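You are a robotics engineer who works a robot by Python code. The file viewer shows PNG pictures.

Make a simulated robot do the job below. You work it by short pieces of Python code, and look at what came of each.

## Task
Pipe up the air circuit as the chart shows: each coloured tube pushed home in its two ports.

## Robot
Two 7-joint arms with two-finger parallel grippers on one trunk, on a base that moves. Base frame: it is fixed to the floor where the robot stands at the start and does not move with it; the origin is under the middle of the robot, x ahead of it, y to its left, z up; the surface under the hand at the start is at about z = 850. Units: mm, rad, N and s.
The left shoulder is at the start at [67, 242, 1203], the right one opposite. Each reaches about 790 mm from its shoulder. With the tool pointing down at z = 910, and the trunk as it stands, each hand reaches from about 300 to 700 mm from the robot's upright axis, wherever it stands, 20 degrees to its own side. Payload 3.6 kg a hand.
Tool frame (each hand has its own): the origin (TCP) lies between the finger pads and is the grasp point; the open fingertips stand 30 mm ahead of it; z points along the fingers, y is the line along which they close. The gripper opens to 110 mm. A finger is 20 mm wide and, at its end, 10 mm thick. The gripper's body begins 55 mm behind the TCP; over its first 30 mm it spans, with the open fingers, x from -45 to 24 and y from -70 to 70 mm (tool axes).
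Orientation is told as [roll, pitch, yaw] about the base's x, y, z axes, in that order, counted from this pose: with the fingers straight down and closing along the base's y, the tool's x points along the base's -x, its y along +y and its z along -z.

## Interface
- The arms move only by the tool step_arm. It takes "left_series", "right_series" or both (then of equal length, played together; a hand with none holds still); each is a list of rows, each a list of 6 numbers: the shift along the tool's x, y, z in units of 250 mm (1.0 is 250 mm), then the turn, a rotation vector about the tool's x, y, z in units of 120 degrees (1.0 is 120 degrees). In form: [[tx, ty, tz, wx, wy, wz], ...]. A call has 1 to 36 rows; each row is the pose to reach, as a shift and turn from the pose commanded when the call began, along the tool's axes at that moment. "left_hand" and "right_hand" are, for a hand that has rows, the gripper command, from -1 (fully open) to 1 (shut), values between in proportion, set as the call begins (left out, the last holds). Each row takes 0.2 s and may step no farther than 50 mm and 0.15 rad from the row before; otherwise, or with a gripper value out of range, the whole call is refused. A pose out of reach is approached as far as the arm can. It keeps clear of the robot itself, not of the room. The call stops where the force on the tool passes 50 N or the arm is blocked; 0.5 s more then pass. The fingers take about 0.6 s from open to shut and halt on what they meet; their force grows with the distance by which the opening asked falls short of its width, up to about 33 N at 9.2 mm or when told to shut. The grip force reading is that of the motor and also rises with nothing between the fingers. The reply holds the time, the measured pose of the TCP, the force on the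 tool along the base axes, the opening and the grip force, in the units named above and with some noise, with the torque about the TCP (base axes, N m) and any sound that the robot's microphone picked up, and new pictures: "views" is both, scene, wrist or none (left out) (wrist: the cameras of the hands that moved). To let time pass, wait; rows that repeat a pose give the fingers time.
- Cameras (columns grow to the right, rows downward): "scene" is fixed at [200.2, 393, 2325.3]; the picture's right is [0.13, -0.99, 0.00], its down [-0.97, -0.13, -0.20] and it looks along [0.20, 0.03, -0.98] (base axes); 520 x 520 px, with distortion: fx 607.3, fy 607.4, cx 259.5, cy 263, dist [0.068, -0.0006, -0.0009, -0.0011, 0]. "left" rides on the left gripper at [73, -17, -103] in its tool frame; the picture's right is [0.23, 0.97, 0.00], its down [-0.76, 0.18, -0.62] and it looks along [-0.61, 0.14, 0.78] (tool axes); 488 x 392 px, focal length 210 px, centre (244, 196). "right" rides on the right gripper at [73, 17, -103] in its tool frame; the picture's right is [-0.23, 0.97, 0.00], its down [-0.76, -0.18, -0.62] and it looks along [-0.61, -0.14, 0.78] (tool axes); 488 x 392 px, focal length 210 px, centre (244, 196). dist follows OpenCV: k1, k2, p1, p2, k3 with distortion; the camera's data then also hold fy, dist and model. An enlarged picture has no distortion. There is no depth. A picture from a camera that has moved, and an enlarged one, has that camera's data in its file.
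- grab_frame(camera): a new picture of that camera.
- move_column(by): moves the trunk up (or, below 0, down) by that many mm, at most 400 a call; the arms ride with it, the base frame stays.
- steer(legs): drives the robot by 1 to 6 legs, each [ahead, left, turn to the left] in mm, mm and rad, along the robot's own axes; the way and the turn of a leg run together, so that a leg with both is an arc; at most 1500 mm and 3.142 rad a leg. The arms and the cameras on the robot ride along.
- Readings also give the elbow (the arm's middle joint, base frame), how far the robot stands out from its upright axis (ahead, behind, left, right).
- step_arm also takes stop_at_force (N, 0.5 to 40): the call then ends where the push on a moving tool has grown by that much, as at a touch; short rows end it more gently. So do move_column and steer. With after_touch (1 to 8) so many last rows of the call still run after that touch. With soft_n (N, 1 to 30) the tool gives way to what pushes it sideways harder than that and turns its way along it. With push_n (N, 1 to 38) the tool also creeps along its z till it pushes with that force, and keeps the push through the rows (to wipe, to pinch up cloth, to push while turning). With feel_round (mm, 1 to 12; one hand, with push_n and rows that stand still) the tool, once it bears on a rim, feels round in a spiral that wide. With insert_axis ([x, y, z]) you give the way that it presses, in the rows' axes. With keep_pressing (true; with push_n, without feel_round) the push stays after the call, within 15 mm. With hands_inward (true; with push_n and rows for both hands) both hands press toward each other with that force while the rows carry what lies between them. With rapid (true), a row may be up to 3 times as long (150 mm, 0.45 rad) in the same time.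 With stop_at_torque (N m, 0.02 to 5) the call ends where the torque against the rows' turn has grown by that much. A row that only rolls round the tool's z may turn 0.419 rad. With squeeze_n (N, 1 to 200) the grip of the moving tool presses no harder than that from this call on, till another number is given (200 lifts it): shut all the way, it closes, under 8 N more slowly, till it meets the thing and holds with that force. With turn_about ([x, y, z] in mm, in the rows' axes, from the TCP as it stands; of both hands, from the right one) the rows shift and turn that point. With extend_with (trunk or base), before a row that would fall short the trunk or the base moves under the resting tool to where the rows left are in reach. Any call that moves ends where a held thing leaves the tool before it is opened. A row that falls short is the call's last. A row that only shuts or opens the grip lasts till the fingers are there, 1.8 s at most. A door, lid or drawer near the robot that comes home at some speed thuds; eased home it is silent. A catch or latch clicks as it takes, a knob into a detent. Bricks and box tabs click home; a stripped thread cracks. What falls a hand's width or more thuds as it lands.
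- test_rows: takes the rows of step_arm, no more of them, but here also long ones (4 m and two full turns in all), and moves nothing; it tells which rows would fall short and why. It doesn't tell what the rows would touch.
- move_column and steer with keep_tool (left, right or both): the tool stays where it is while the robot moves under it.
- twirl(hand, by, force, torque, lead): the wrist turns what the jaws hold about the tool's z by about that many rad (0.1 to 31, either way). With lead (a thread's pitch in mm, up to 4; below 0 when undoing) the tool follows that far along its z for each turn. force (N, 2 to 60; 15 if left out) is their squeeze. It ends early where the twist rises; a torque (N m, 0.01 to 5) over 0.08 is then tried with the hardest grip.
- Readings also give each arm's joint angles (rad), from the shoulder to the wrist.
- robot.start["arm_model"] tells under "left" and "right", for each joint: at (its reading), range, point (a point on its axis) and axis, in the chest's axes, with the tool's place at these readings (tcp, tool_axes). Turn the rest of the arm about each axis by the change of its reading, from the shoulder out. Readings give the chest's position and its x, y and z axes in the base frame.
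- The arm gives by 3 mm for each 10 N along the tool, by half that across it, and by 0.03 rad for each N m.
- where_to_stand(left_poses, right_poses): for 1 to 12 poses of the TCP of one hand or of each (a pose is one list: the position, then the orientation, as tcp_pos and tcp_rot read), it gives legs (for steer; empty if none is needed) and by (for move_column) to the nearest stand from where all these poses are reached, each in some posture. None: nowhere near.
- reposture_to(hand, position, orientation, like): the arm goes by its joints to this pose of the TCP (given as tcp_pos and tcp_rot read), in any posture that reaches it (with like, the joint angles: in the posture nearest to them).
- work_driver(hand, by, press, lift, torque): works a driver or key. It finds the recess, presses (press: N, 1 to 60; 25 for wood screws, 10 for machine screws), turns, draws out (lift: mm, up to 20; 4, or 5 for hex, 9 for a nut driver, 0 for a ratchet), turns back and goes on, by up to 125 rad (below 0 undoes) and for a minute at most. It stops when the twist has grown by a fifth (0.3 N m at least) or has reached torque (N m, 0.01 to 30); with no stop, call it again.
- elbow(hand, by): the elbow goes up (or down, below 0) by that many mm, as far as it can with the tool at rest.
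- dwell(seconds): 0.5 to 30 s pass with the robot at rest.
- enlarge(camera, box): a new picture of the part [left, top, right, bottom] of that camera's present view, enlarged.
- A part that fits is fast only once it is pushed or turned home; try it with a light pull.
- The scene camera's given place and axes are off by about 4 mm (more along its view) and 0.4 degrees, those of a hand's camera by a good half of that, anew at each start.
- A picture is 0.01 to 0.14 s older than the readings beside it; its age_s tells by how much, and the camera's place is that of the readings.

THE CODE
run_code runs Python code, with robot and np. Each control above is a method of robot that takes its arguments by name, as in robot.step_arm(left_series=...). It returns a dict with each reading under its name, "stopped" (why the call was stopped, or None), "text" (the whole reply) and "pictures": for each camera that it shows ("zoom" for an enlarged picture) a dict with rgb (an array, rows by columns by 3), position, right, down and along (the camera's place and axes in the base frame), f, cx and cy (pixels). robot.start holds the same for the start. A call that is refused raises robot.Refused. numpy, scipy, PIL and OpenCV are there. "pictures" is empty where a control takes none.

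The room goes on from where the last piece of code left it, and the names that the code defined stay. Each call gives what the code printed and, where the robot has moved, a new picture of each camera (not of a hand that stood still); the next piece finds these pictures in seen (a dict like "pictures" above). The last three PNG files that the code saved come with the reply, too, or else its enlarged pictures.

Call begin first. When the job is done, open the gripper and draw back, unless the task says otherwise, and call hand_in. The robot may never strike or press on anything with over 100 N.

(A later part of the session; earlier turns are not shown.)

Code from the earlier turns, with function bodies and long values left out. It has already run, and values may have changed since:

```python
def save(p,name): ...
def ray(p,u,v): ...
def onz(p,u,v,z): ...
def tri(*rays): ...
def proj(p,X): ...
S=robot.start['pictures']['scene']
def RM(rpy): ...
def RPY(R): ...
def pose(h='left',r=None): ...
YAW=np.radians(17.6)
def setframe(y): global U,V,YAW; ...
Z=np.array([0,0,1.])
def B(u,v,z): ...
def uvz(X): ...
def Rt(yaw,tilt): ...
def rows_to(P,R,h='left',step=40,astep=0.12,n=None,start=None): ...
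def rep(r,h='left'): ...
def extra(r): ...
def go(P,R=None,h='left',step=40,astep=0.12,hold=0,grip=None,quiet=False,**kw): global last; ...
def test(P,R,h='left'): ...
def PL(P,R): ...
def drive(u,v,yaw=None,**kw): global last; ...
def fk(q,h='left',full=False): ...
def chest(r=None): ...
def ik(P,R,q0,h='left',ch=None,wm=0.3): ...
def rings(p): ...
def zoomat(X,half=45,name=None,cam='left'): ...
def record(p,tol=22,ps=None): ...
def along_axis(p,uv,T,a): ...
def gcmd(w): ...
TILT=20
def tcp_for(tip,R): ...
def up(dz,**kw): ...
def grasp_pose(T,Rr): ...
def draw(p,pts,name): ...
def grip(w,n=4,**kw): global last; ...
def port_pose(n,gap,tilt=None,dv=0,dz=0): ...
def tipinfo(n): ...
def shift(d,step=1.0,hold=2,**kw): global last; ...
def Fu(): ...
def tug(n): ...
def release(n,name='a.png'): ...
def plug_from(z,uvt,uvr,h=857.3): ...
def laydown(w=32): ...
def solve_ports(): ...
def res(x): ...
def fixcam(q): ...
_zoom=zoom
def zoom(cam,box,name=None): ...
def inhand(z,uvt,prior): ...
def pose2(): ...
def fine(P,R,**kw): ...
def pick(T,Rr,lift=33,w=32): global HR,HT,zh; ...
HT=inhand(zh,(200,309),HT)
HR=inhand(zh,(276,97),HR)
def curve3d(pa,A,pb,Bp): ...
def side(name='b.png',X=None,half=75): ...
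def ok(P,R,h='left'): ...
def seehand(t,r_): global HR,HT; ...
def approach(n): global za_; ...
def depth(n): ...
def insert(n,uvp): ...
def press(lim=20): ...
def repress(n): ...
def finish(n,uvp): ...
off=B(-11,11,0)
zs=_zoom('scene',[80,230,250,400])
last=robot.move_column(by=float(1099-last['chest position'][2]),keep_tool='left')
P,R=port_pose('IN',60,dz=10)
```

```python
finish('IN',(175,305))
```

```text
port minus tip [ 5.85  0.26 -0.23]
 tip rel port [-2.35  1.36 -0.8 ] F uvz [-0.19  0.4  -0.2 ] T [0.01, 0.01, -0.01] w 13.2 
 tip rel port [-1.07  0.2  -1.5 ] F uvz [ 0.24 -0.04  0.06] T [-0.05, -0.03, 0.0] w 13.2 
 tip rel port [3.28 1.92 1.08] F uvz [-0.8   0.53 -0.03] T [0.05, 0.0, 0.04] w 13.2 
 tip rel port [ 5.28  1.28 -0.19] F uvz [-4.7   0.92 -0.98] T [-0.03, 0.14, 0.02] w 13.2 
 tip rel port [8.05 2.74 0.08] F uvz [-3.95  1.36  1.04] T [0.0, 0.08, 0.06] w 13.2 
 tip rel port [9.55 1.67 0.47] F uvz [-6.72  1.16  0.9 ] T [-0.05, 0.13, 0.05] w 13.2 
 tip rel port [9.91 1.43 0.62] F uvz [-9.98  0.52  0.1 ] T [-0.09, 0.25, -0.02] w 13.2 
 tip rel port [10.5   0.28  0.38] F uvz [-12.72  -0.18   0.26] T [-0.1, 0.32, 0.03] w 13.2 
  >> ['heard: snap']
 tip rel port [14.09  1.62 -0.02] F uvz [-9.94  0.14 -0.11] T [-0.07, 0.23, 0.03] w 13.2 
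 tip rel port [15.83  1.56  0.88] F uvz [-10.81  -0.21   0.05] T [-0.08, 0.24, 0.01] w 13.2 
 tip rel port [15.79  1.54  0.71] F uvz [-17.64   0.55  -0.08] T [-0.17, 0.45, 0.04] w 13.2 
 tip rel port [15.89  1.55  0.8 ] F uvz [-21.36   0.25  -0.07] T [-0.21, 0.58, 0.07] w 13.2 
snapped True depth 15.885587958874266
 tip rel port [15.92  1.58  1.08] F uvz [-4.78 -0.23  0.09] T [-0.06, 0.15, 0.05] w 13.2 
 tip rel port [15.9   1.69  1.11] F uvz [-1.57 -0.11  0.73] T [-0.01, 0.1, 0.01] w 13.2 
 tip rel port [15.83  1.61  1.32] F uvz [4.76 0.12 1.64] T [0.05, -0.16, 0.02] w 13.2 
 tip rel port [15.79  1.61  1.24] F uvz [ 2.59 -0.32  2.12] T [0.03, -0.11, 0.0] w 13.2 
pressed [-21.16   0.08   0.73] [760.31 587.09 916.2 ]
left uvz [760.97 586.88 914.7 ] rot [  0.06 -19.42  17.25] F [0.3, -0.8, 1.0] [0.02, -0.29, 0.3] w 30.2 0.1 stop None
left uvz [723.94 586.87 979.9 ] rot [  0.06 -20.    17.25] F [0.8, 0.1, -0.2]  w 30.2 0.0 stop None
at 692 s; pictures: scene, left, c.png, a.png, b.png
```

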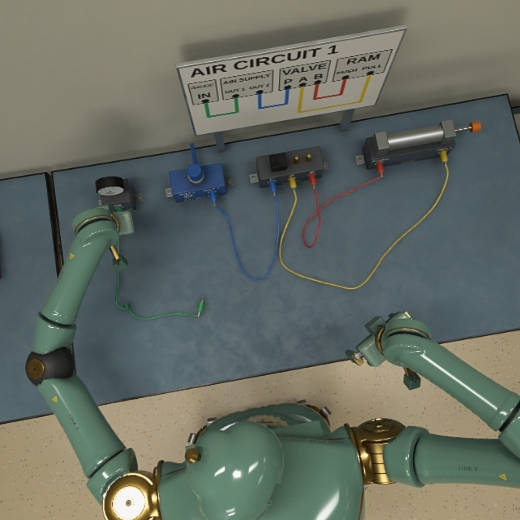

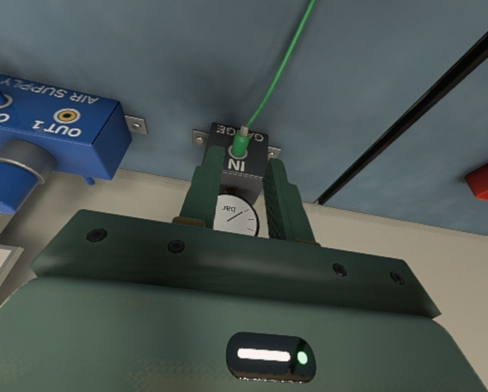

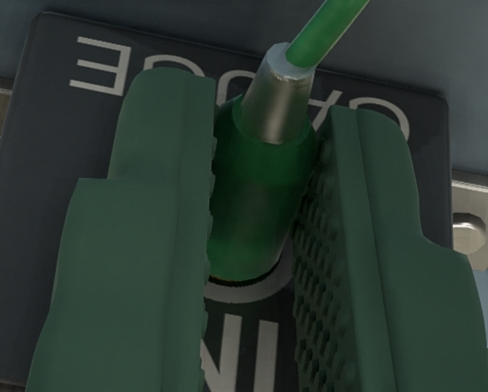

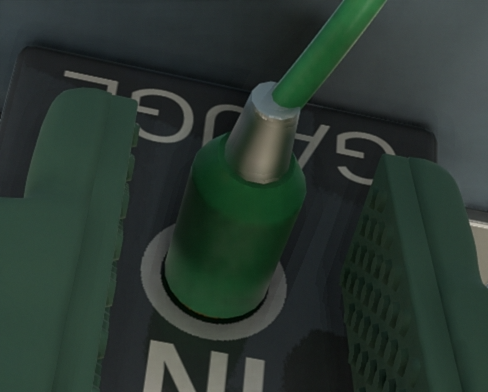

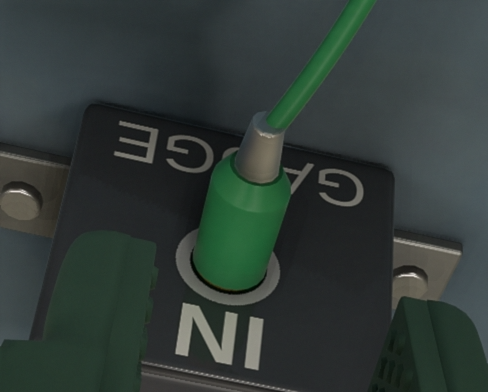

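```python
P,R=B(620,600,1000),Rt(YAW,10)
if ok(P,R): go(P,R,grip=-1)
last=robot.move_column(by=110,keep_tool='left');extra(last)
Lc=onz(S,126,308,870)+B(-11,11,0);print(uvz(Lc))
P,R=Lc+B(0,0,0);P=None
```

```text
left uvz [ 618.86  598.91 1000.8 ] rot [ -0.29 -10.08  17.7 ] F [-0.2, 0.1, 0.4]  w 109.7 0.0 stop None
[540.06 607.2  870.  ]
Traceback (most recent call last):
  File "code93", line 6, in <module>
    P,R=Lc+B(0,0,0);P=None
    ^^^
ValueError: too many values to unpack (expected 2)
at 696 s; pictures: scene, right, left
```

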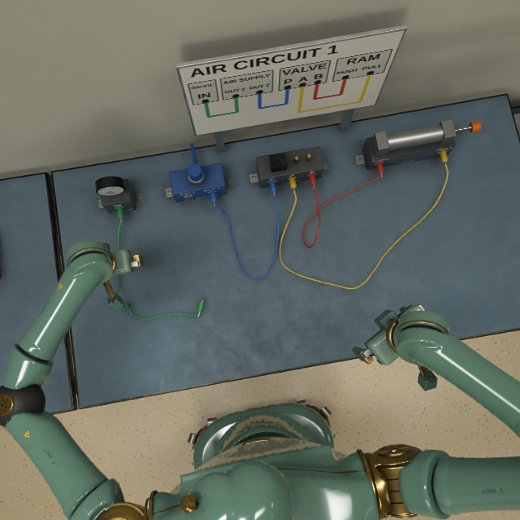

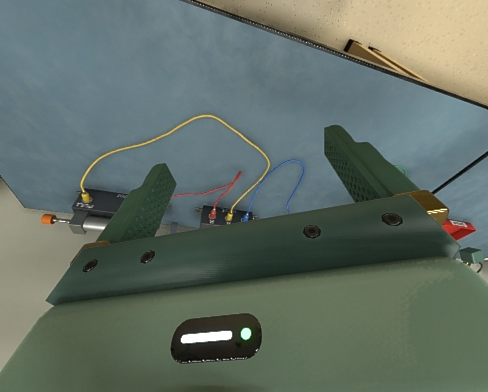

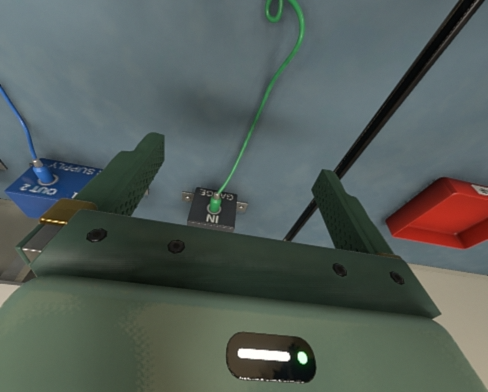

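```python
P,R=B(560,600,965),Rt(YAW,0)
if ok(P,R): go(P,R,hold=3)
zc1=zoomat(Lc,65,'a.png')
P,R=B(545,590,965),Rt(YAW+1.2,10)
if ok(P,R): go(P,R,hold=3)
zc2=zoomat(Lc,65,'b.png')
```

```text
left uvz [559.79 600.86 965.  ] rot [ 0.11  0.11 17.82] F [0.3, -0.7, 0.5] [-0.26, -0.22, -0.32] w 109.7 0.0 stop None
left uvz [546.77 589.26 964.4 ] rot [ 0.   -9.85 86.23] F [-0.6, 0.5, 0.4] [-0.07, -0.13, 0.24] w 109.7 0.0 stop None
at 700 s; pictures: scene, left, a.png, b.png
```

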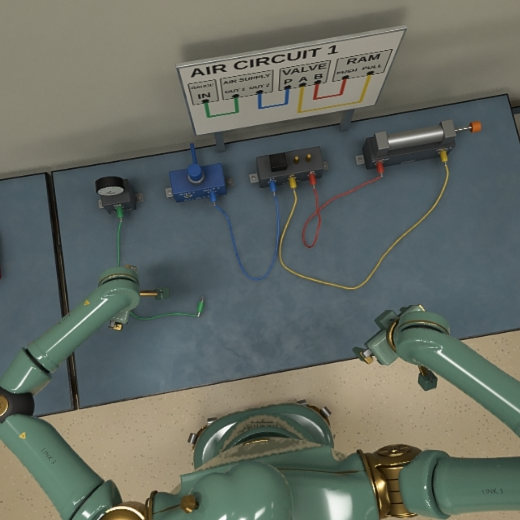

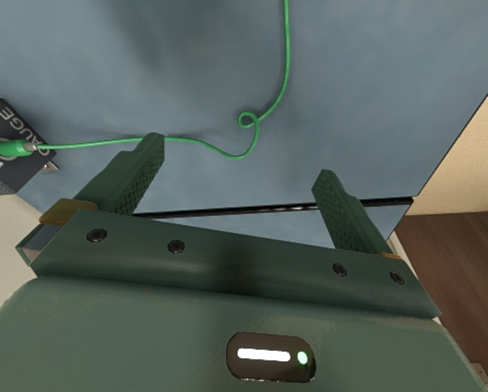

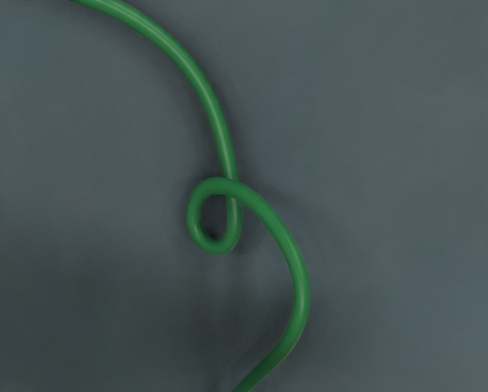

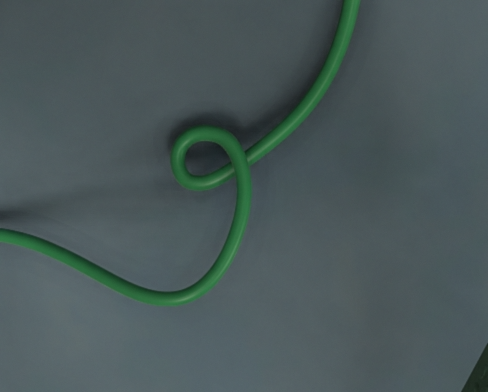

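```python
P,R=B(560,600,1010),Rt(YAW,TILT)
if ok(P,R): go(P,R)
drive(30,150)
T,Rr=plug_from(S,(202,297),(198,317));T=T+off;Rr=Rr+off
Pg,Rg=grasp_pose(T,Rr)
if ok(Pg,Rg) and ok(Pg+55*Z,Rg): go(Pg+55*Z,Rg,grip=gcmd(32),hold=3)
z=zoomat((T+Rr)/2,60,'a.png')
```

```text
left uvz [ 559.78  599.19 1011.4 ] rot [  0.   -19.82  17.36] F [-0.7, 0.9, -0.7]  w 109.7 0.1 stop None
robot [ 27.35 154.35   0.  ] 18.105466326134014 [549.0, 306.0, 539.0, 535.0] None
plug [547.03 413.82 857.3 ] [500.52 431.02 857.3 ] 49.58520377040769 yaw -2.690679919541295
left uvz [497.27 439.51 937.5 ] rot [  0.23 -19.94  -2.69] F [-0.4, -1.6, 0.4] [0.14, -0.06, -0.04] w 31.7 0.1 stop None
at 707 s; pictures: scene, right, left, a.png
```

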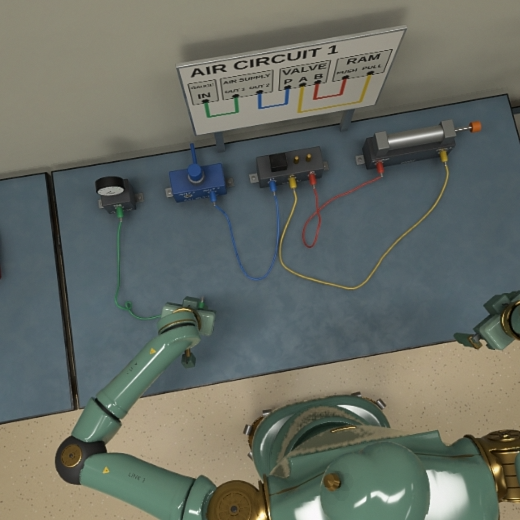

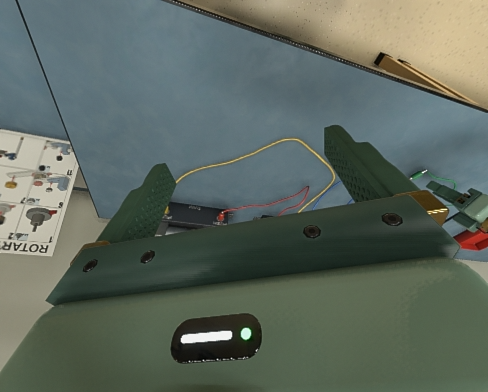

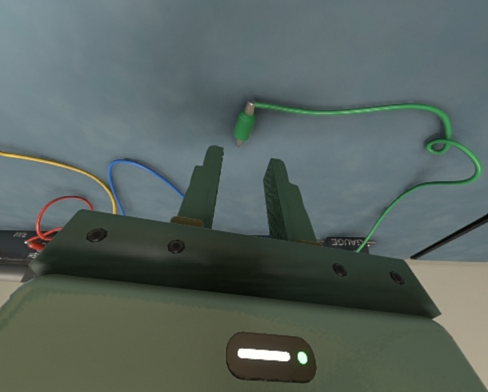

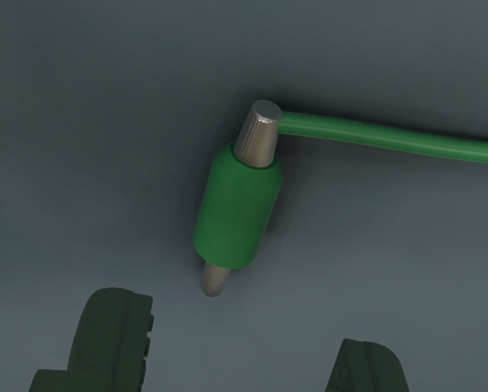

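```python
GS=29
T,Rr=plug_from(z,(210,292),(266,110))
pick(T,Rr,lift=50)
```

```text
plug [540.34 421.44 857.3 ] [493.   440.29 857.3 ] 50.95623390631357 yaw -4.118594262735864
left uvz [504.33 437.28 897.1 ] rot [  0.23 -19.71  -4.35] F [0.3, -1.5, 0.1] [0.2, -0.3, 0.07] w 31.7 0.2 stop None
   err [ 0.38  1.17 -0.06]
err [ 1.   -0.95  1.32] None
left uvz [502.8  435.77 884.1 ] rot [  0.23 -19.65  -4.24] F [-0.1, 0.3, 0.2] [-0.14, 0.04, -0.02] w 13.2 33.0 stop None
[-27.71   0.38  38.39] [20.28  0.35 21.25]
left uvz [505.84 435.43 932.6 ] rot [  0.23 -19.65  -4.24] F [0.5, -0.4, -1.1] [-0.09, 0.09, 0.03] w 13.2 32.4 stop None
at 713 s; pictures: scene, left, a.png, c.png
```

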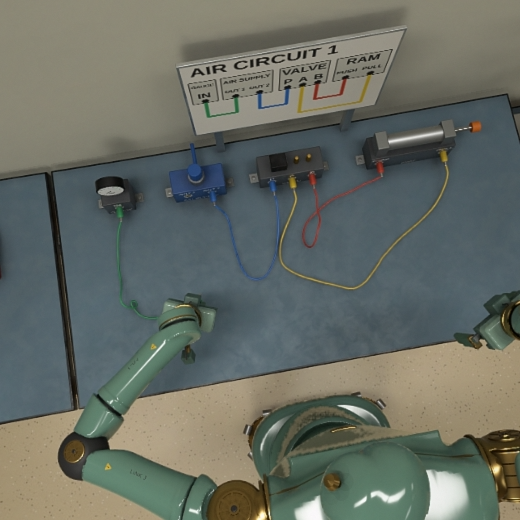

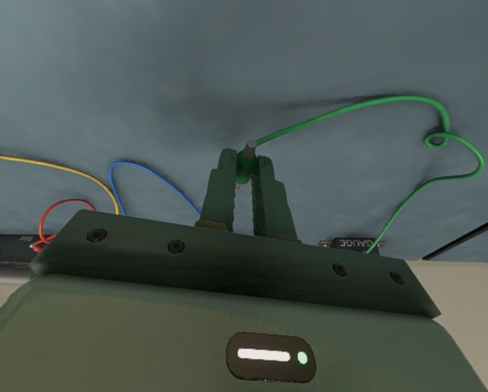

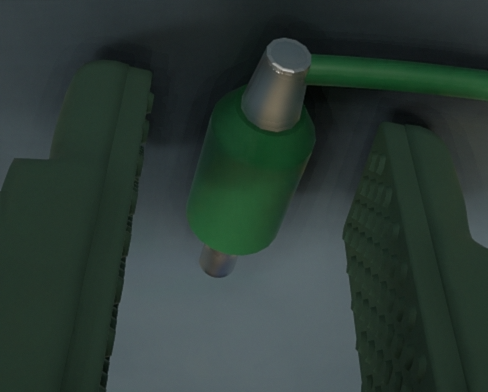

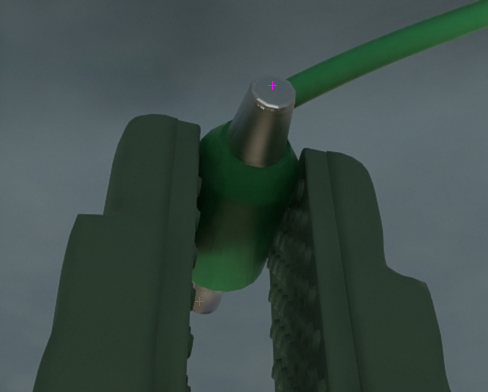

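```python
seehand((202,305),(273,92))
A0=B(751,587,890);dd=B(-0.58,-0.8,0.12);dd/=np.linalg.norm(dd)
Rp=Rt(YAW-np.radians(110),TILT)
def at(L): return A0+dd*L-Rp@HR
def Lnow():
    p,R=pose();return np.linalg.norm(p+R@HR-A0)
print(Lnow(),ok(at(490),Rp))
if ok(at(350),Rp):
    go(at(350),Rp,step=10,astep=0.08,hold=3,stop_at_force=4)
F0=np.mean([robot.dwell(seconds=1)['left_mean force'] for i in range(2)],0)
def tension():
    global last
    last=robot.dwell(seconds=0.7);return -(np.array(last['left_mean force'])-F0)@dd
for i in range(20):
    shift(3*dd,step=1,stop_at_force=3);t=tension();print(round(Lnow()),round(t,2),end=' | ')
    if t>0.5: break
zs=_zoom('scene',[90,190,270,370]);save(zs,'a.png')
```

```text
[-28.09   1.03  38.03] [19.52  0.67 20.88] 50.614432976926395 19.813295162470055
294.9830838639894 True
left uvz [540.82 296.34 959.8 ] rot [  0.17 -20.23 -92.25] F [-0.1, -0.2, -0.3] [0.06, 0.1, 0.22] w 13.2 33.2 stop None
353 -0.41 | 357 -0.09 | 360 -0.05 | 362 0.03 | 365 -0.05 | 368 0.13 | 370 -0.22 | 373 0.03 | 376 0.05 | 380 -0.09 | 383 -0.21 | 386 -0.29 | 389 0.12 | 392 -0.04 | 395 0.12 | 398 0.29 | 401 -0.07 | 403 -0.3 | 407 0.39 | 409 0.29 |
at 760 s; pictures: scene, left, a.png
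```

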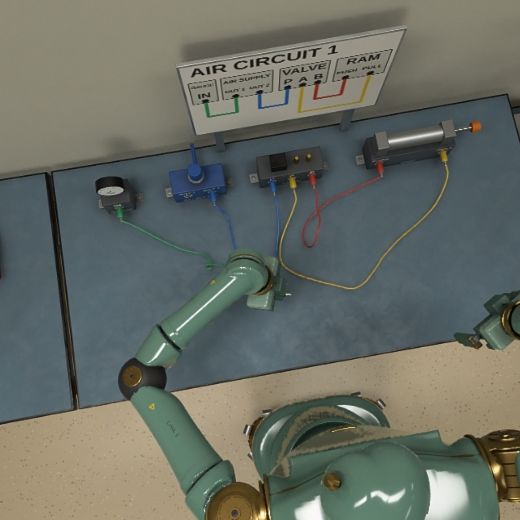

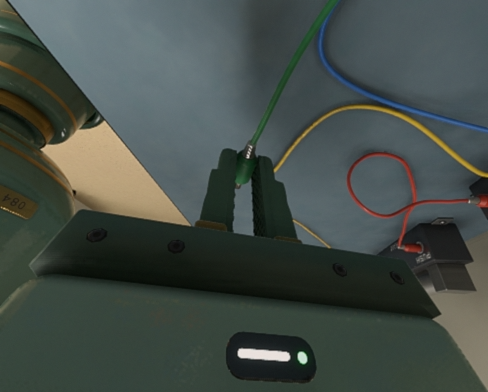

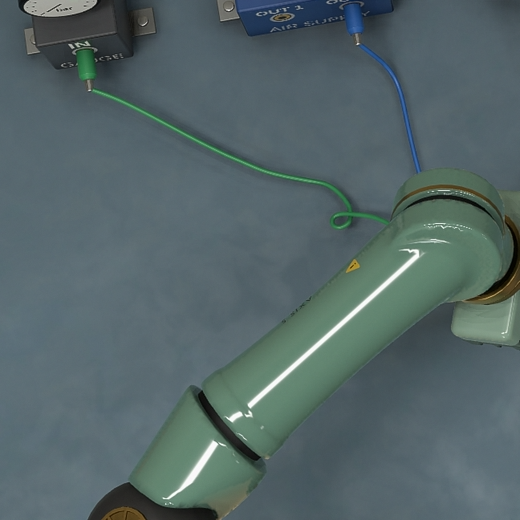

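```python
for i in range(25):
    shift(2.5*dd,step=1,stop_at_force=3);t=tension();print(round(Lnow()),round(t,2),end=' | ')
    if t>0.8 or last['stopped']: break
zs=_zoom('scene',[110,195,260,345]);save(zs,'a.png')
```

```text
412 -0.07 | 415 0.26 | 417 -0.08 | 420 0.19 | 422 -0.28 | 424 0.05 | 425 -0.0 | 430 0.13 | 431 -0.02 | 433 0.1 | 437 -0.13 | 439 0.27 | 442 0.19 | 444 0.25 | 448 0.52 | 449 0.2 | 452 0.37 | 453 0.62 | 456 0.52 | 460 0.68 | 462 0.53 | 463 1.1 |
at 802 s; pictures: scene, left, a.png
```

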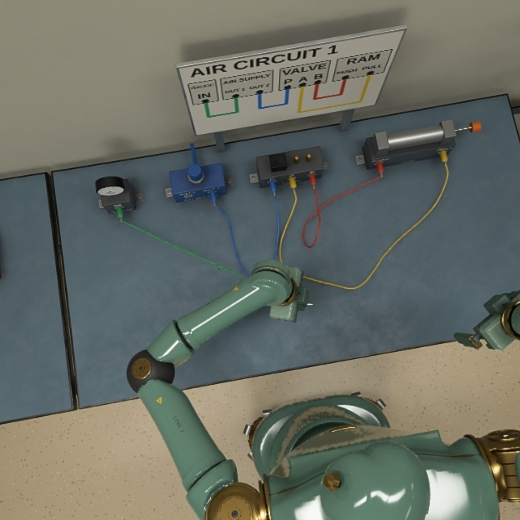

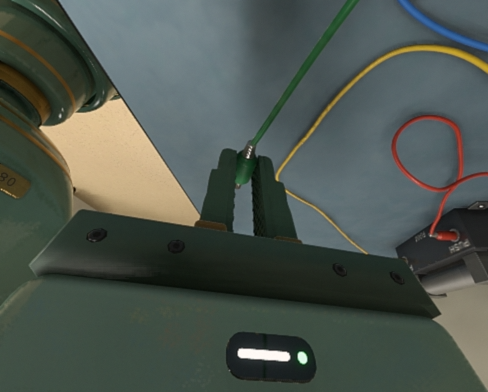

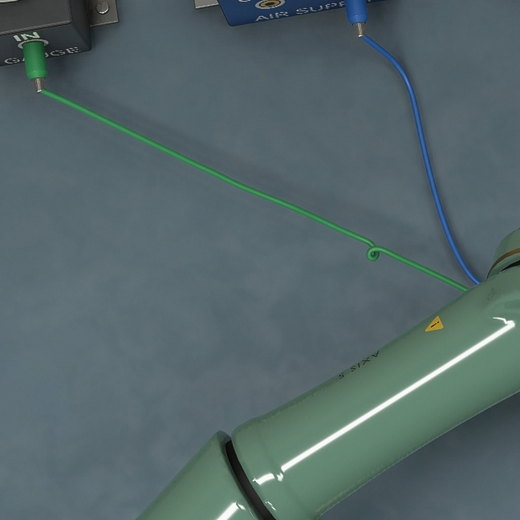

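```python
zs=_zoom('scene',[200,250,236,286]);save(zs,'a.png')
Lk=A0+dd*335
side('b.png',X=Lk,half=30);
print(tension(),tension())
```

```text
1.0204052284851561 0.883173174820409
at 804 s; pictures: scene, a.png, b.png
```

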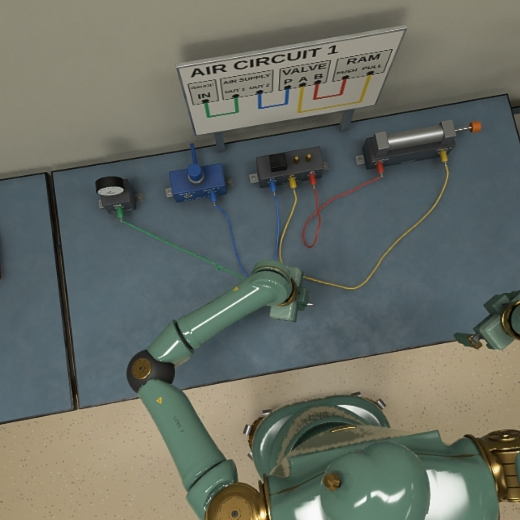

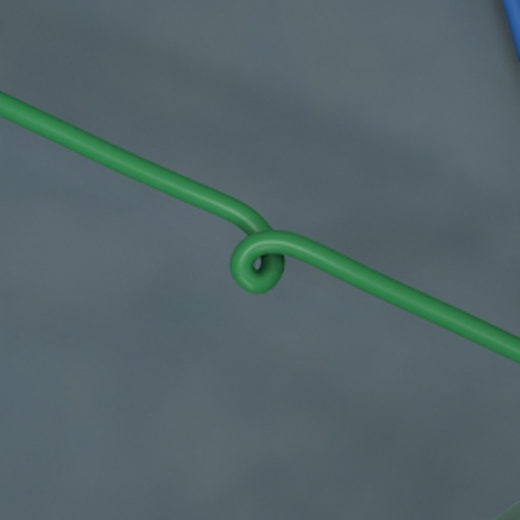

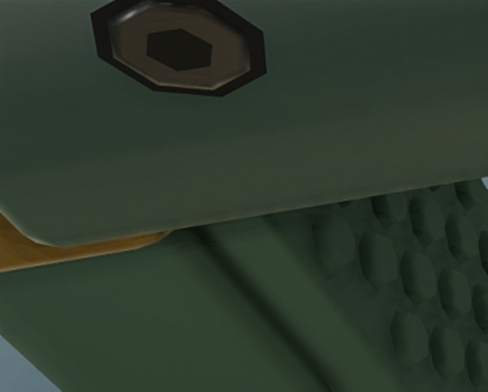

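```python
tm=0
for i in range(22):
    shift(1.2*dd,step=0.6,stop_at_force=3);t=tension();print(round(Lnow()),round(t,2),end=' | ')
    tm=max(tm,t)
    if t>3.3 or t<tm-1.0: break
zs=_zoom('scene',[195,245,245,295]);save(zs,'a.png')
```

```text
464 0.8 | 466 0.84 | 468 0.82 | 468 1.32 | 470 1.01 | 470 1.17 | 472 1.02 | 474 1.22 | 474 0.94 | 475 0.87 | 477 1.29 | 479 1.55 | 479 1.98 | 480 1.71 | 482 2.04 | 483 1.81 | 482 1.96 | 484 2.33 | 485 2.67 | 487 3.32 |
at 842 s; pictures: scene, left, a.png
```

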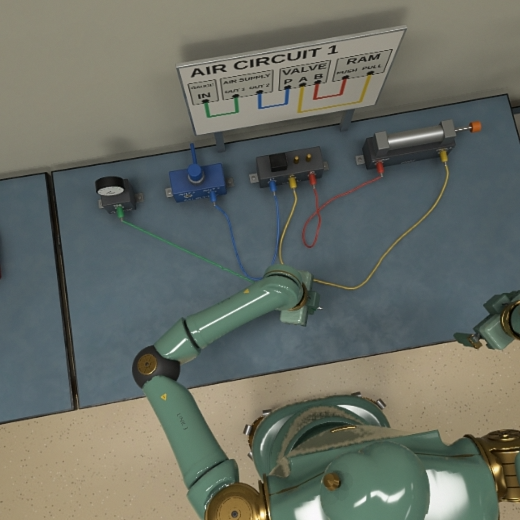

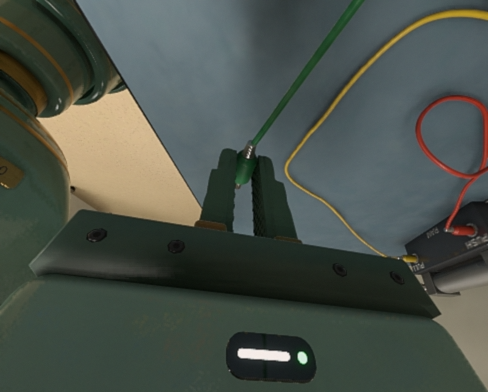

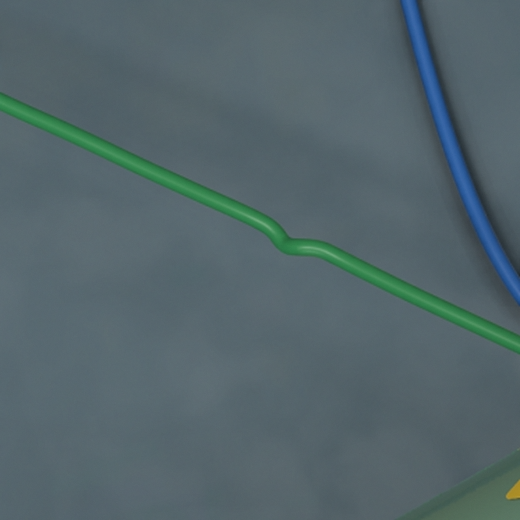

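```python
shift(-12*dd,step=1.5);
go(at(400),Rp,step=6,hold=3)
zs=_zoom('scene',[150,220,250,320]);save(zs,'a.png')
zh=zoom('left',[196,125,296,205]);p,R=zh['tool'];draw(zh,[p+R@HT,p+R@HR],'c.png')
```

```text
left uvz [513.62 255.56 965.3 ] rot [  0.11 -20.17 -92.59] F [0.1, -0.4, -0.4] [0.07, -0.07, -0.2] w 13.2 33.3 stop None
at 847 s; pictures: scene, left, a.png, c.png
```

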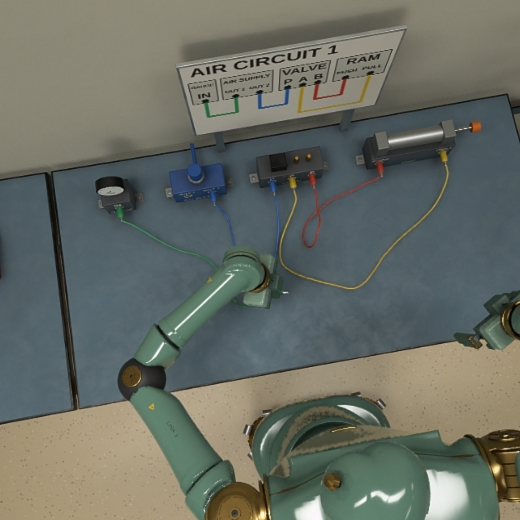

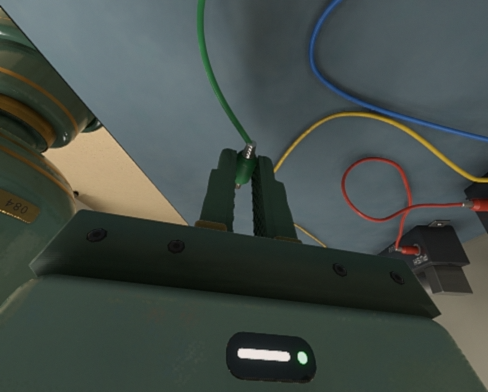

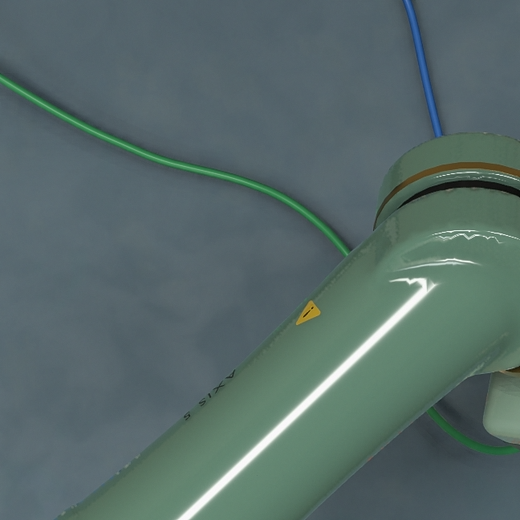

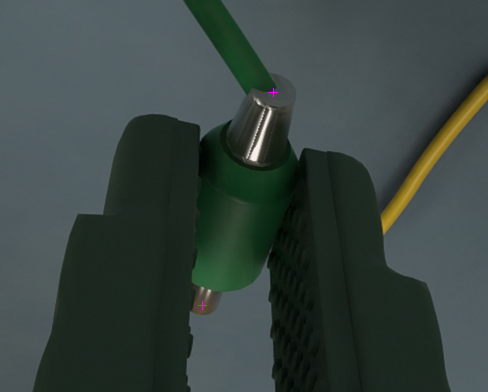

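```python
for P,R in [(B(490,340,960),Rt(YAW-0.7,TILT)),(B(560,390,950),Rt(YAW,TILT)),(B(630,410,940),Rt(YAW,TILT))]:
    if ok(P,R): go(P,R,step=10,astep=0.08)
zs=_zoom('scene',[90,190,270,370]);save(zs,'b.png')
last=robot.move_column(by=float(1099-last['chest position'][2]),keep_tool='left');rep(last);extra(last)
drive(36,190,keep_tool='left');rep(last)
P,R=port_pose('O1',60,dz=5)
if ok(P,R): go(P,R,step=10)
approach('O1')
```

```text
left uvz [489.24 339.77 960.3 ] rot [  0.06 -19.82 -22.52] F [-0.7, 0.1, 0.3]  w 13.2 33.3 stop None
left uvz [560.15 391.35 948.2 ] rot [ -0.11 -20.45  17.53] F [-0.8, 0.3, 0.8]  w 13.2 33.1 stop None
left uvz [629.48 408.49 941.2 ] rot [ -0.17 -19.88  17.48] F [-0.6, -1.0, -0.6]  w 13.2 33.3 stop None
left uvz [631.09 408.6  941.  ] rot [  0.17 -19.37  17.53] F [-0.6, -0.1, -0.5]  w 13.2 33.1 stop None
robot [ 39.51 190.05   0.  ] 17.876283208081684 [618.0, 299.0, 505.0, 540.0] None
left uvz [629.34 407.06 940.9 ] rot [  0.06 -19.37  17.53] F [-0.5, 0.0, -0.6]  w 13.2 32.8 stop None
left uvz [689.17 416.09 921.9 ] rot [ -0.17 -20.    17.48] F [0.2, -0.5, 0.2]  w 13.2 32.6 stop None
left uvz [741.57 414.26 916.4 ] rot [  0.17 -20.    17.53] F [-0.7, 0.4, 0.4] [0.03, 0.38, 0.14] w 13.2 32.9 stop None
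   err [-0.33 -0.42 -0.46]
[183.96 261.02] [171.82 295.17] [174.78 287.34]
at 863 s; pictures: scene, right, left, b.png, a.png
```

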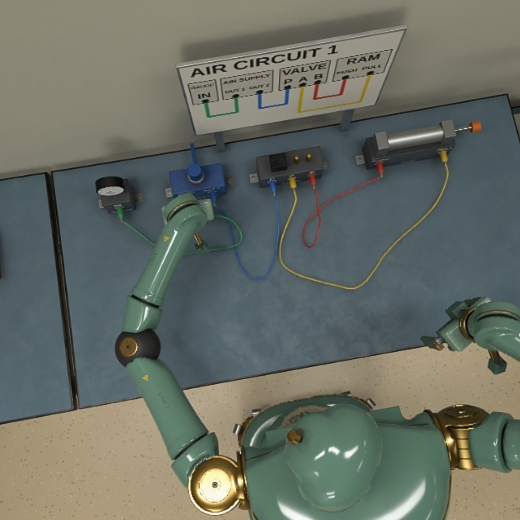

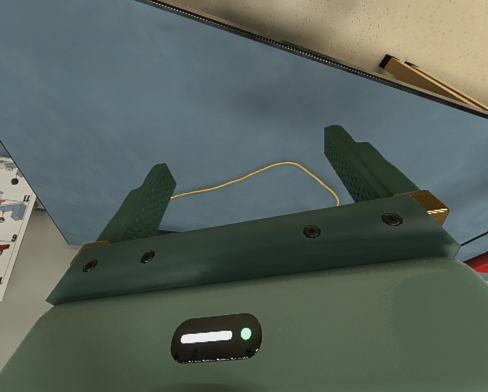

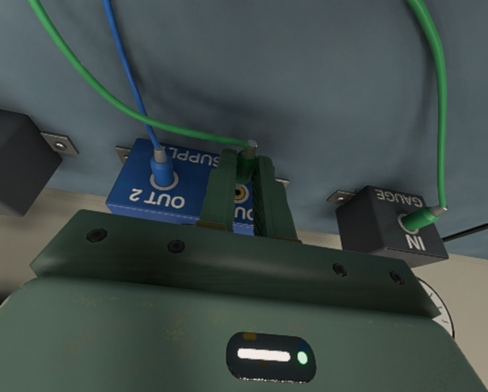

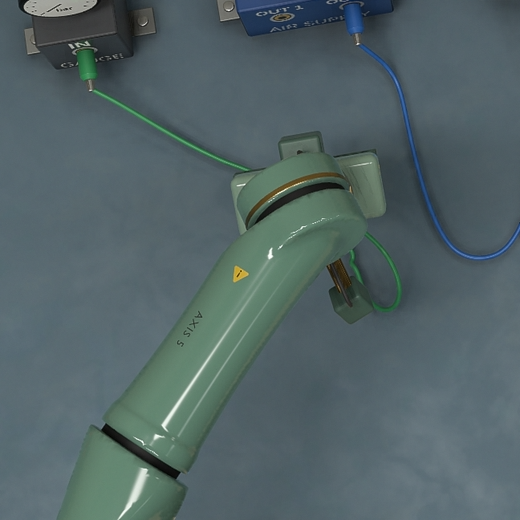

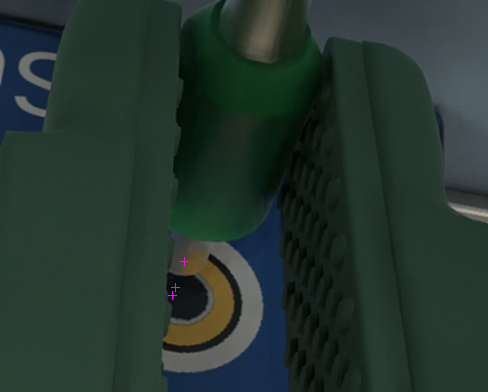

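```python
finish('O1',(181,293))
```

```text
port minus tip [6.53 0.89 0.3 ]
 tip rel port [-2.55 -0.51  1.17] F uvz [-0.04 -0.07 -0.12] T [0.02, -0.03, 0.01] w 13.2 
 tip rel port [ 0.23  1.97 -0.23] F uvz [-0.06  0.12 -0.16] T [0.0, 0.01, 0.05] w 13.2 
 tip rel port [4.2  0.6  0.27] F uvz [ 0.12 -0.18 -0.46] T [0.0, 0.0, 0.03] w 13.2 
 tip rel port [ 6.55  1.44 -0.89] F uvz [-3.25  0.28 -1.12] T [-0.02, 0.14, 0.05] w 13.2 
 tip rel port [8.41 1.44 0.32] F uvz [-2.95  0.87 -1.52] T [-0.04, 0.14, 0.02] w 13.2 
 tip rel port [11.05  0.82  0.22] F uvz [-5.29  1.   -1.18] T [-0.03, 0.18, 0.05] w 13.2 
 tip rel port [10.85  1.3  -0.28] F uvz [-7.97  0.71 -1.53] T [-0.07, 0.22, 0.02] w 13.2 
 tip rel port [11.39  0.91  0.32] F uvz [-10.17   1.27   0.29] T [-0.02, 0.27, 0.05] w 13.2 
 tip rel port [14.64  1.61 -0.72] F uvz [-12.01   0.63  -0.17] T [-0.11, 0.25, 0.04] w 13.2 
  >> ['heard: snap']
 tip rel port [16.26  1.1   0.18] F uvz [-10.     0.27   0.07] T [-0.07, 0.26, 0.0] w 13.2 
 tip rel port [15.66  1.59 -0.56] F uvz [-12.44  -0.28  -0.29] T [-0.1, 0.3, 0.03] w 13.2 
 tip rel port [15.6   1.49 -0.69] F uvz [-18.5    0.46  -0.79] T [-0.15, 0.43, 0.07] w 13.2 
 tip rel port [15.66  1.52 -0.73] F uvz [-25.09  -0.18  -0.69] T [-0.17, 0.57, 0.07] w 13.2 
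snapped True depth 15.656669838144175
 tip rel port [15.61  1.53 -0.54] F uvz [-4.36  0.62 -0.31] T [-0.04, 0.17, 0.08] w 13.2 
 tip rel port [15.6   1.49 -0.53] F uvz [ 1.11 -0.12  0.76] T [0.01, -0.03, 0.03] w 13.2 
 tip rel port [15.47  1.52 -0.55] F uvz [ 5.4  -0.45  1.95] T [0.06, -0.17, 0.03] w 13.2 
 tip rel port [15.56  1.6  -0.45] F uvz [-0.71 -0.    1.8 ] T [0.01, -0.01, -0.02] w 13.2 
pressed [-23.71   0.38  -1.06] [763.96 416.71 916.6 ]
left uvz [764.39 415.73 915.5 ] rot [  0.23 -19.42  17.36] F [0.2, 0.0, 1.0] [-0.15, -0.07, 0.07] w 30.3 0.1 stop None
left uvz [726.25 417.23 981.  ] rot [  0.11 -20.    17.48] F [0.9, 0.0, 0.3]  w 30.3 0.0 stop None
at 892 s; pictures: scene, left, c.png, a.png, b.png
```

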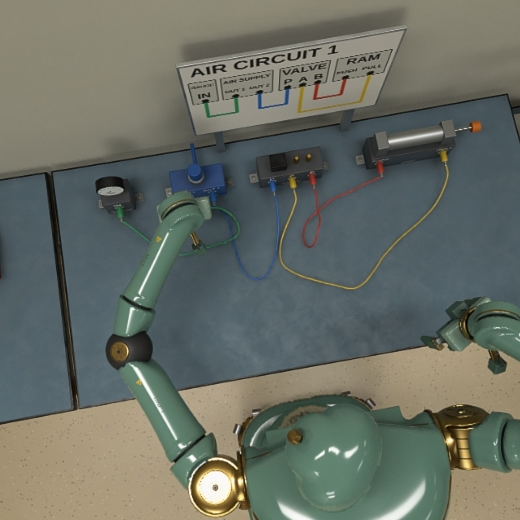

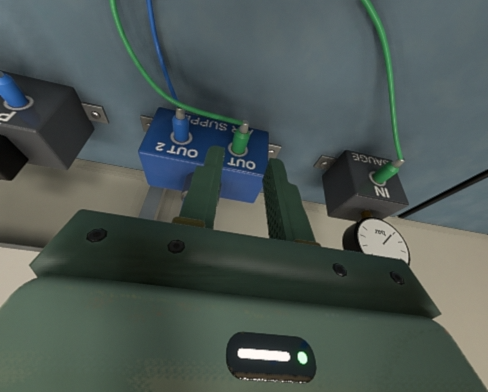

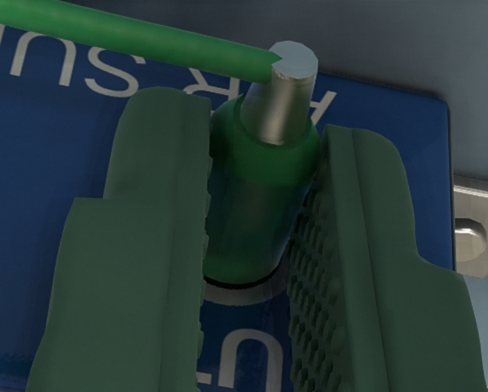

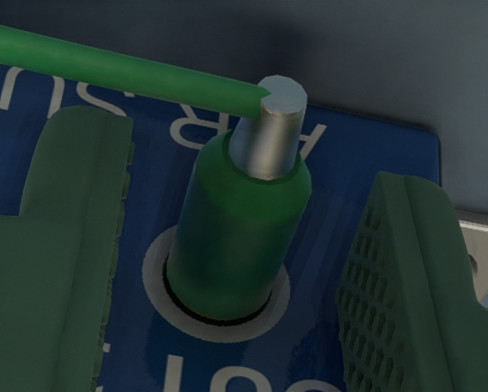

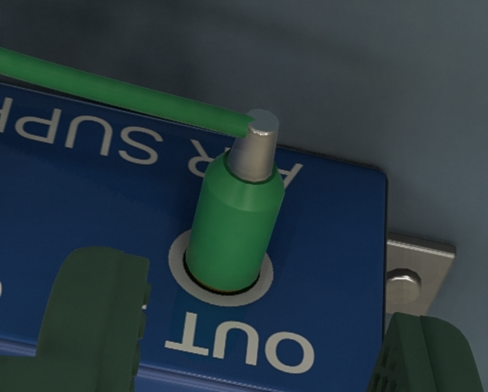

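```python
P,R=B(690,500,1000),Rt(YAW,TILT)
if ok(P,R): go(P,R,step=20)
drive(36,330,keep_tool='left');rep(last)
repress('IN')
```

```text
left uvz [ 690.36  499.54 1001.1 ] rot [  0.11 -20.    17.36] F [0.1, 0.0, -0.7]  w 30.3 0.0 stop None
robot [ 34.19 330.01   0.  ] 18.334649444186343 [681.0, 302.0, 434.0, 541.0] None
left uvz [ 690.68  499.23 1000.6 ] rot [  0.23 -20.    17.36] F [0.6, 0.6, 0.0]  w 30.3 0.0 stop None
left uvz [759.2  586.91 931.8 ] rot [  0.06 -19.94  17.82] F [0.3, -0.1, -0.5] [-0.19, -0.08, 0.24] w 30.3 0.1 stop None
   err [-0.64  0.11  0.97]
left uvz [763.27 587.83 914.2 ] rot [  0.06 -19.94  17.82] F [0.3, 0.0, -0.2] [-0.2, 0.22, -0.2] w 30.3 0.0 stop None
left uvz [761.29 586.56 914.1 ] rot [ -0.11 -19.65  17.82] F [-1.2, -0.8, -0.2] [-1.05, -0.88, -0.08] w 13.4 32.8 stop None
pressed [-25.09  -0.37   0.12] [763.   586.97 913.5 ]
left uvz [762.87 587.22 913.  ] rot [ -0.17 -19.94  17.7 ] F [0.0, -0.2, -0.3] [-0.39, -0.25, -0.53] w 30.6 0.1 stop None
left uvz [728.55 587.19 978.2 ] rot [ -0.29 -20.    17.7 ] F [-0.1, -0.1, 0.6]  w 30.6 0.0 stop None
at 913 s; pictures: scene, right, left, a.png, c.png, b.png
```

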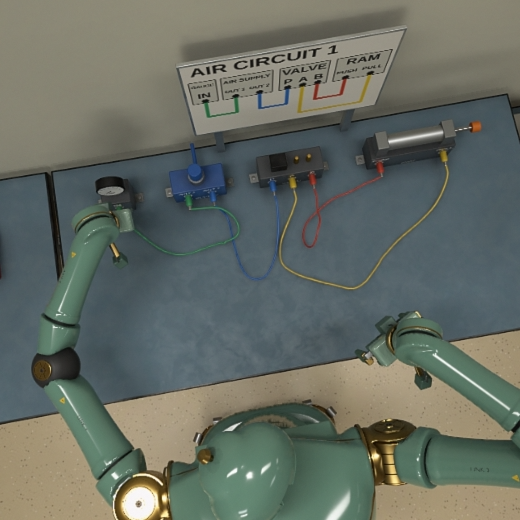

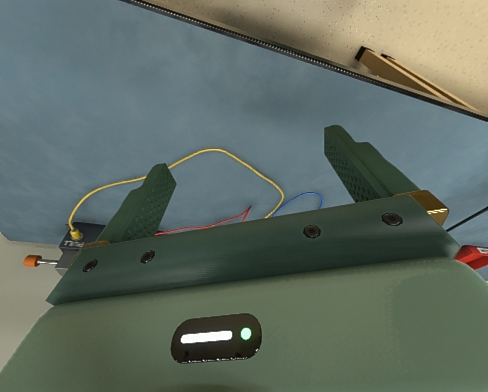

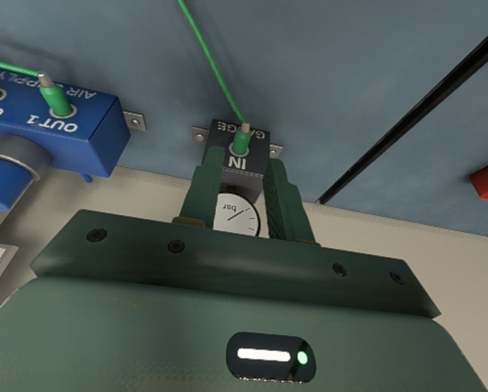

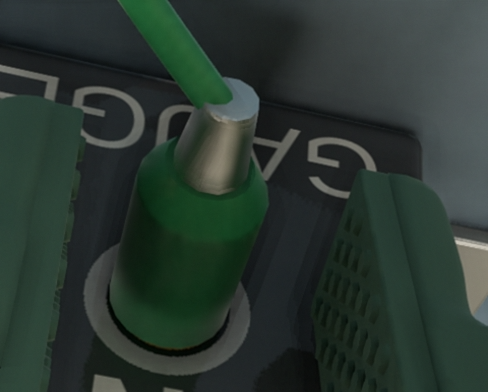

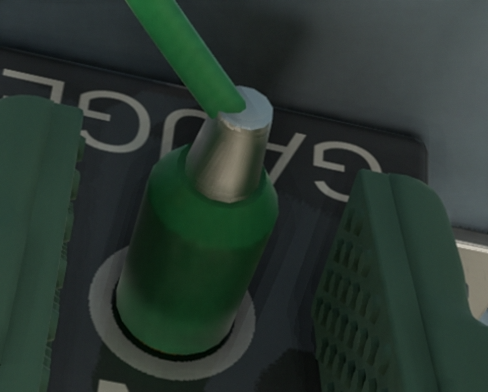

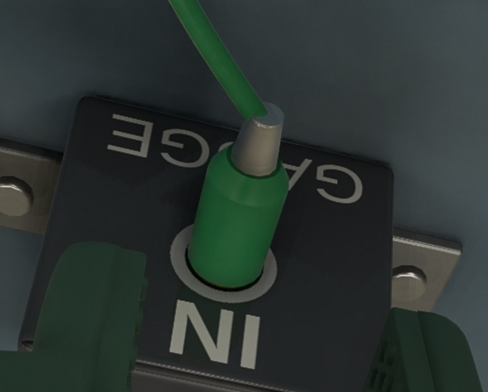

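```python
P,R=B(600,590,1030),Rt(YAW,TILT)
if ok(P,R): go(P,R,step=25,quiet=True)
P,R=B(520,600,1040),Rt(YAW,10)
if ok(P,R): go(P,R,grip=-1,hold=2)
last=robot.move_column(by=110);extra(last)
drive(-130,330)
last=robot.dwell(seconds=3);extra(last);rep(last);rep(last,'right')
save(_zoom('scene',[90,140,290,300]),'a.png');save(_zoom('scene',[245,110,495,310]),'b.png');save(_zoom('scene',[170,15,420,215]),'c.png')
```

```text
left uvz [ 520.37  599.62 1040.8 ] rot [ 0.4  -9.97 17.53] F [-0.4, 0.1, -0.9] [-1.01, -0.13, -0.14] w 110.0 0.0 stop None
robot [-129.39  325.98    0.  ] 17.99087476710785 [524.0, 325.0, 540.0, 534.0] None
left uvz [ 356.58  599.55 1150.3 ] rot [  0.46 -10.2   17.48] F [0.7, 0.3, 0.5] [0.06, -0.14, -0.1] w 110.0 0.1 stop None
right uvz [ 195.11   51.52 1181.4 ] rot [ 0.11 -9.57 46.58] F [0.4, -0.4, 0.3] [0.15, -0.15, 0.04] w 110.2 0.0 stop None
at 923 s; pictures: scene, right, left, a.png, b.png, c.png
```

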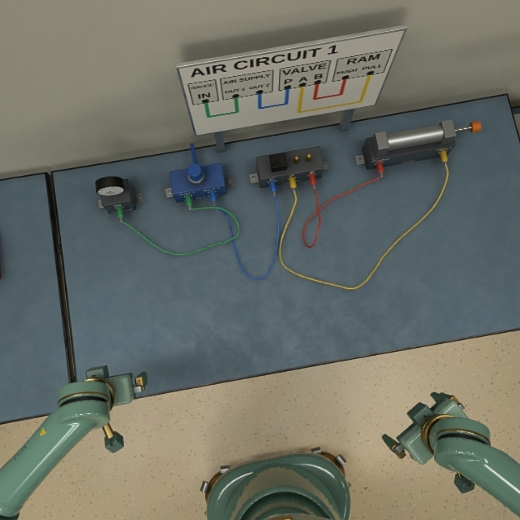

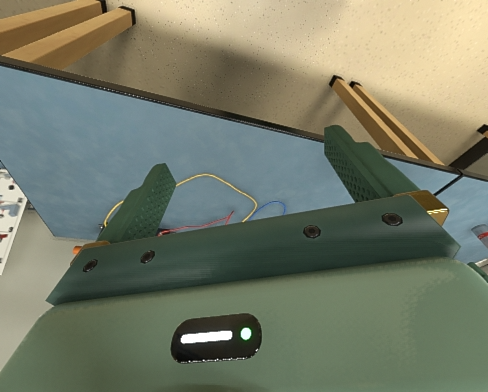

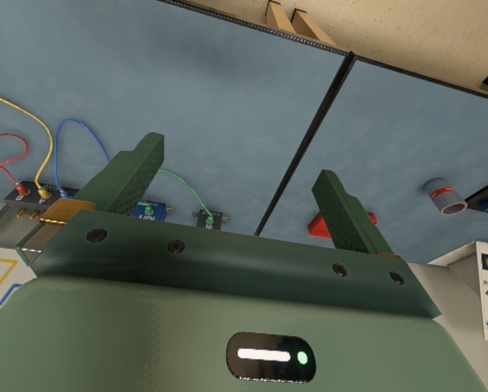

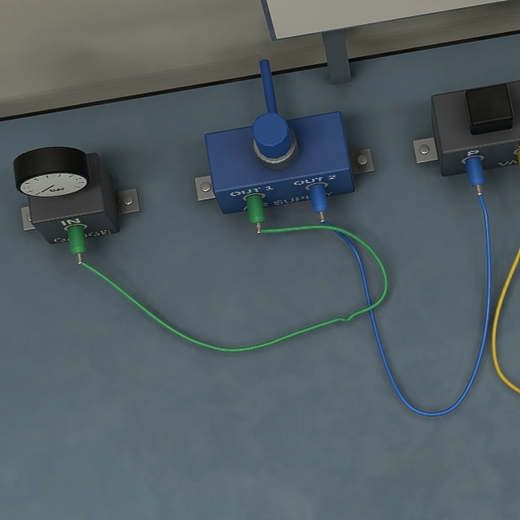

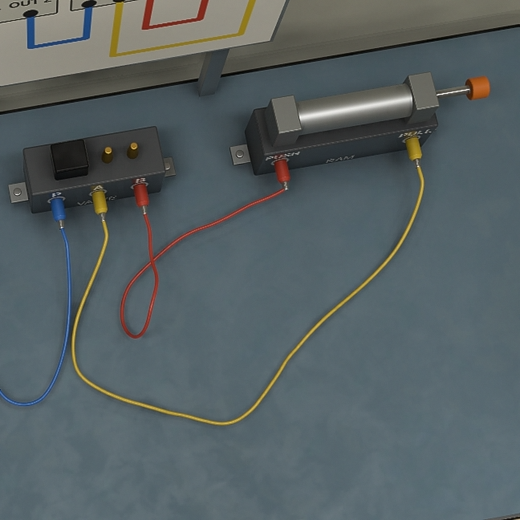

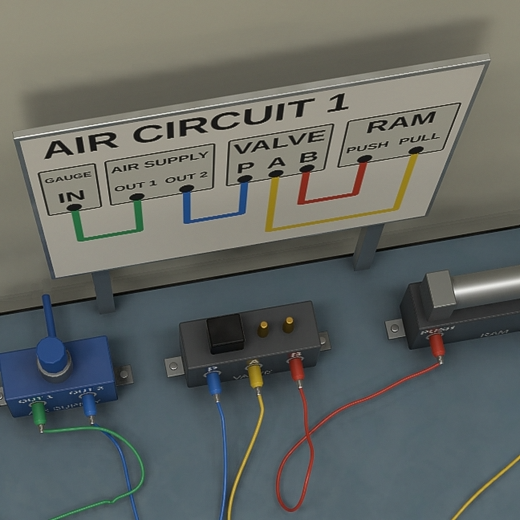

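Request:
hand_in()

```text
Handed in.
```

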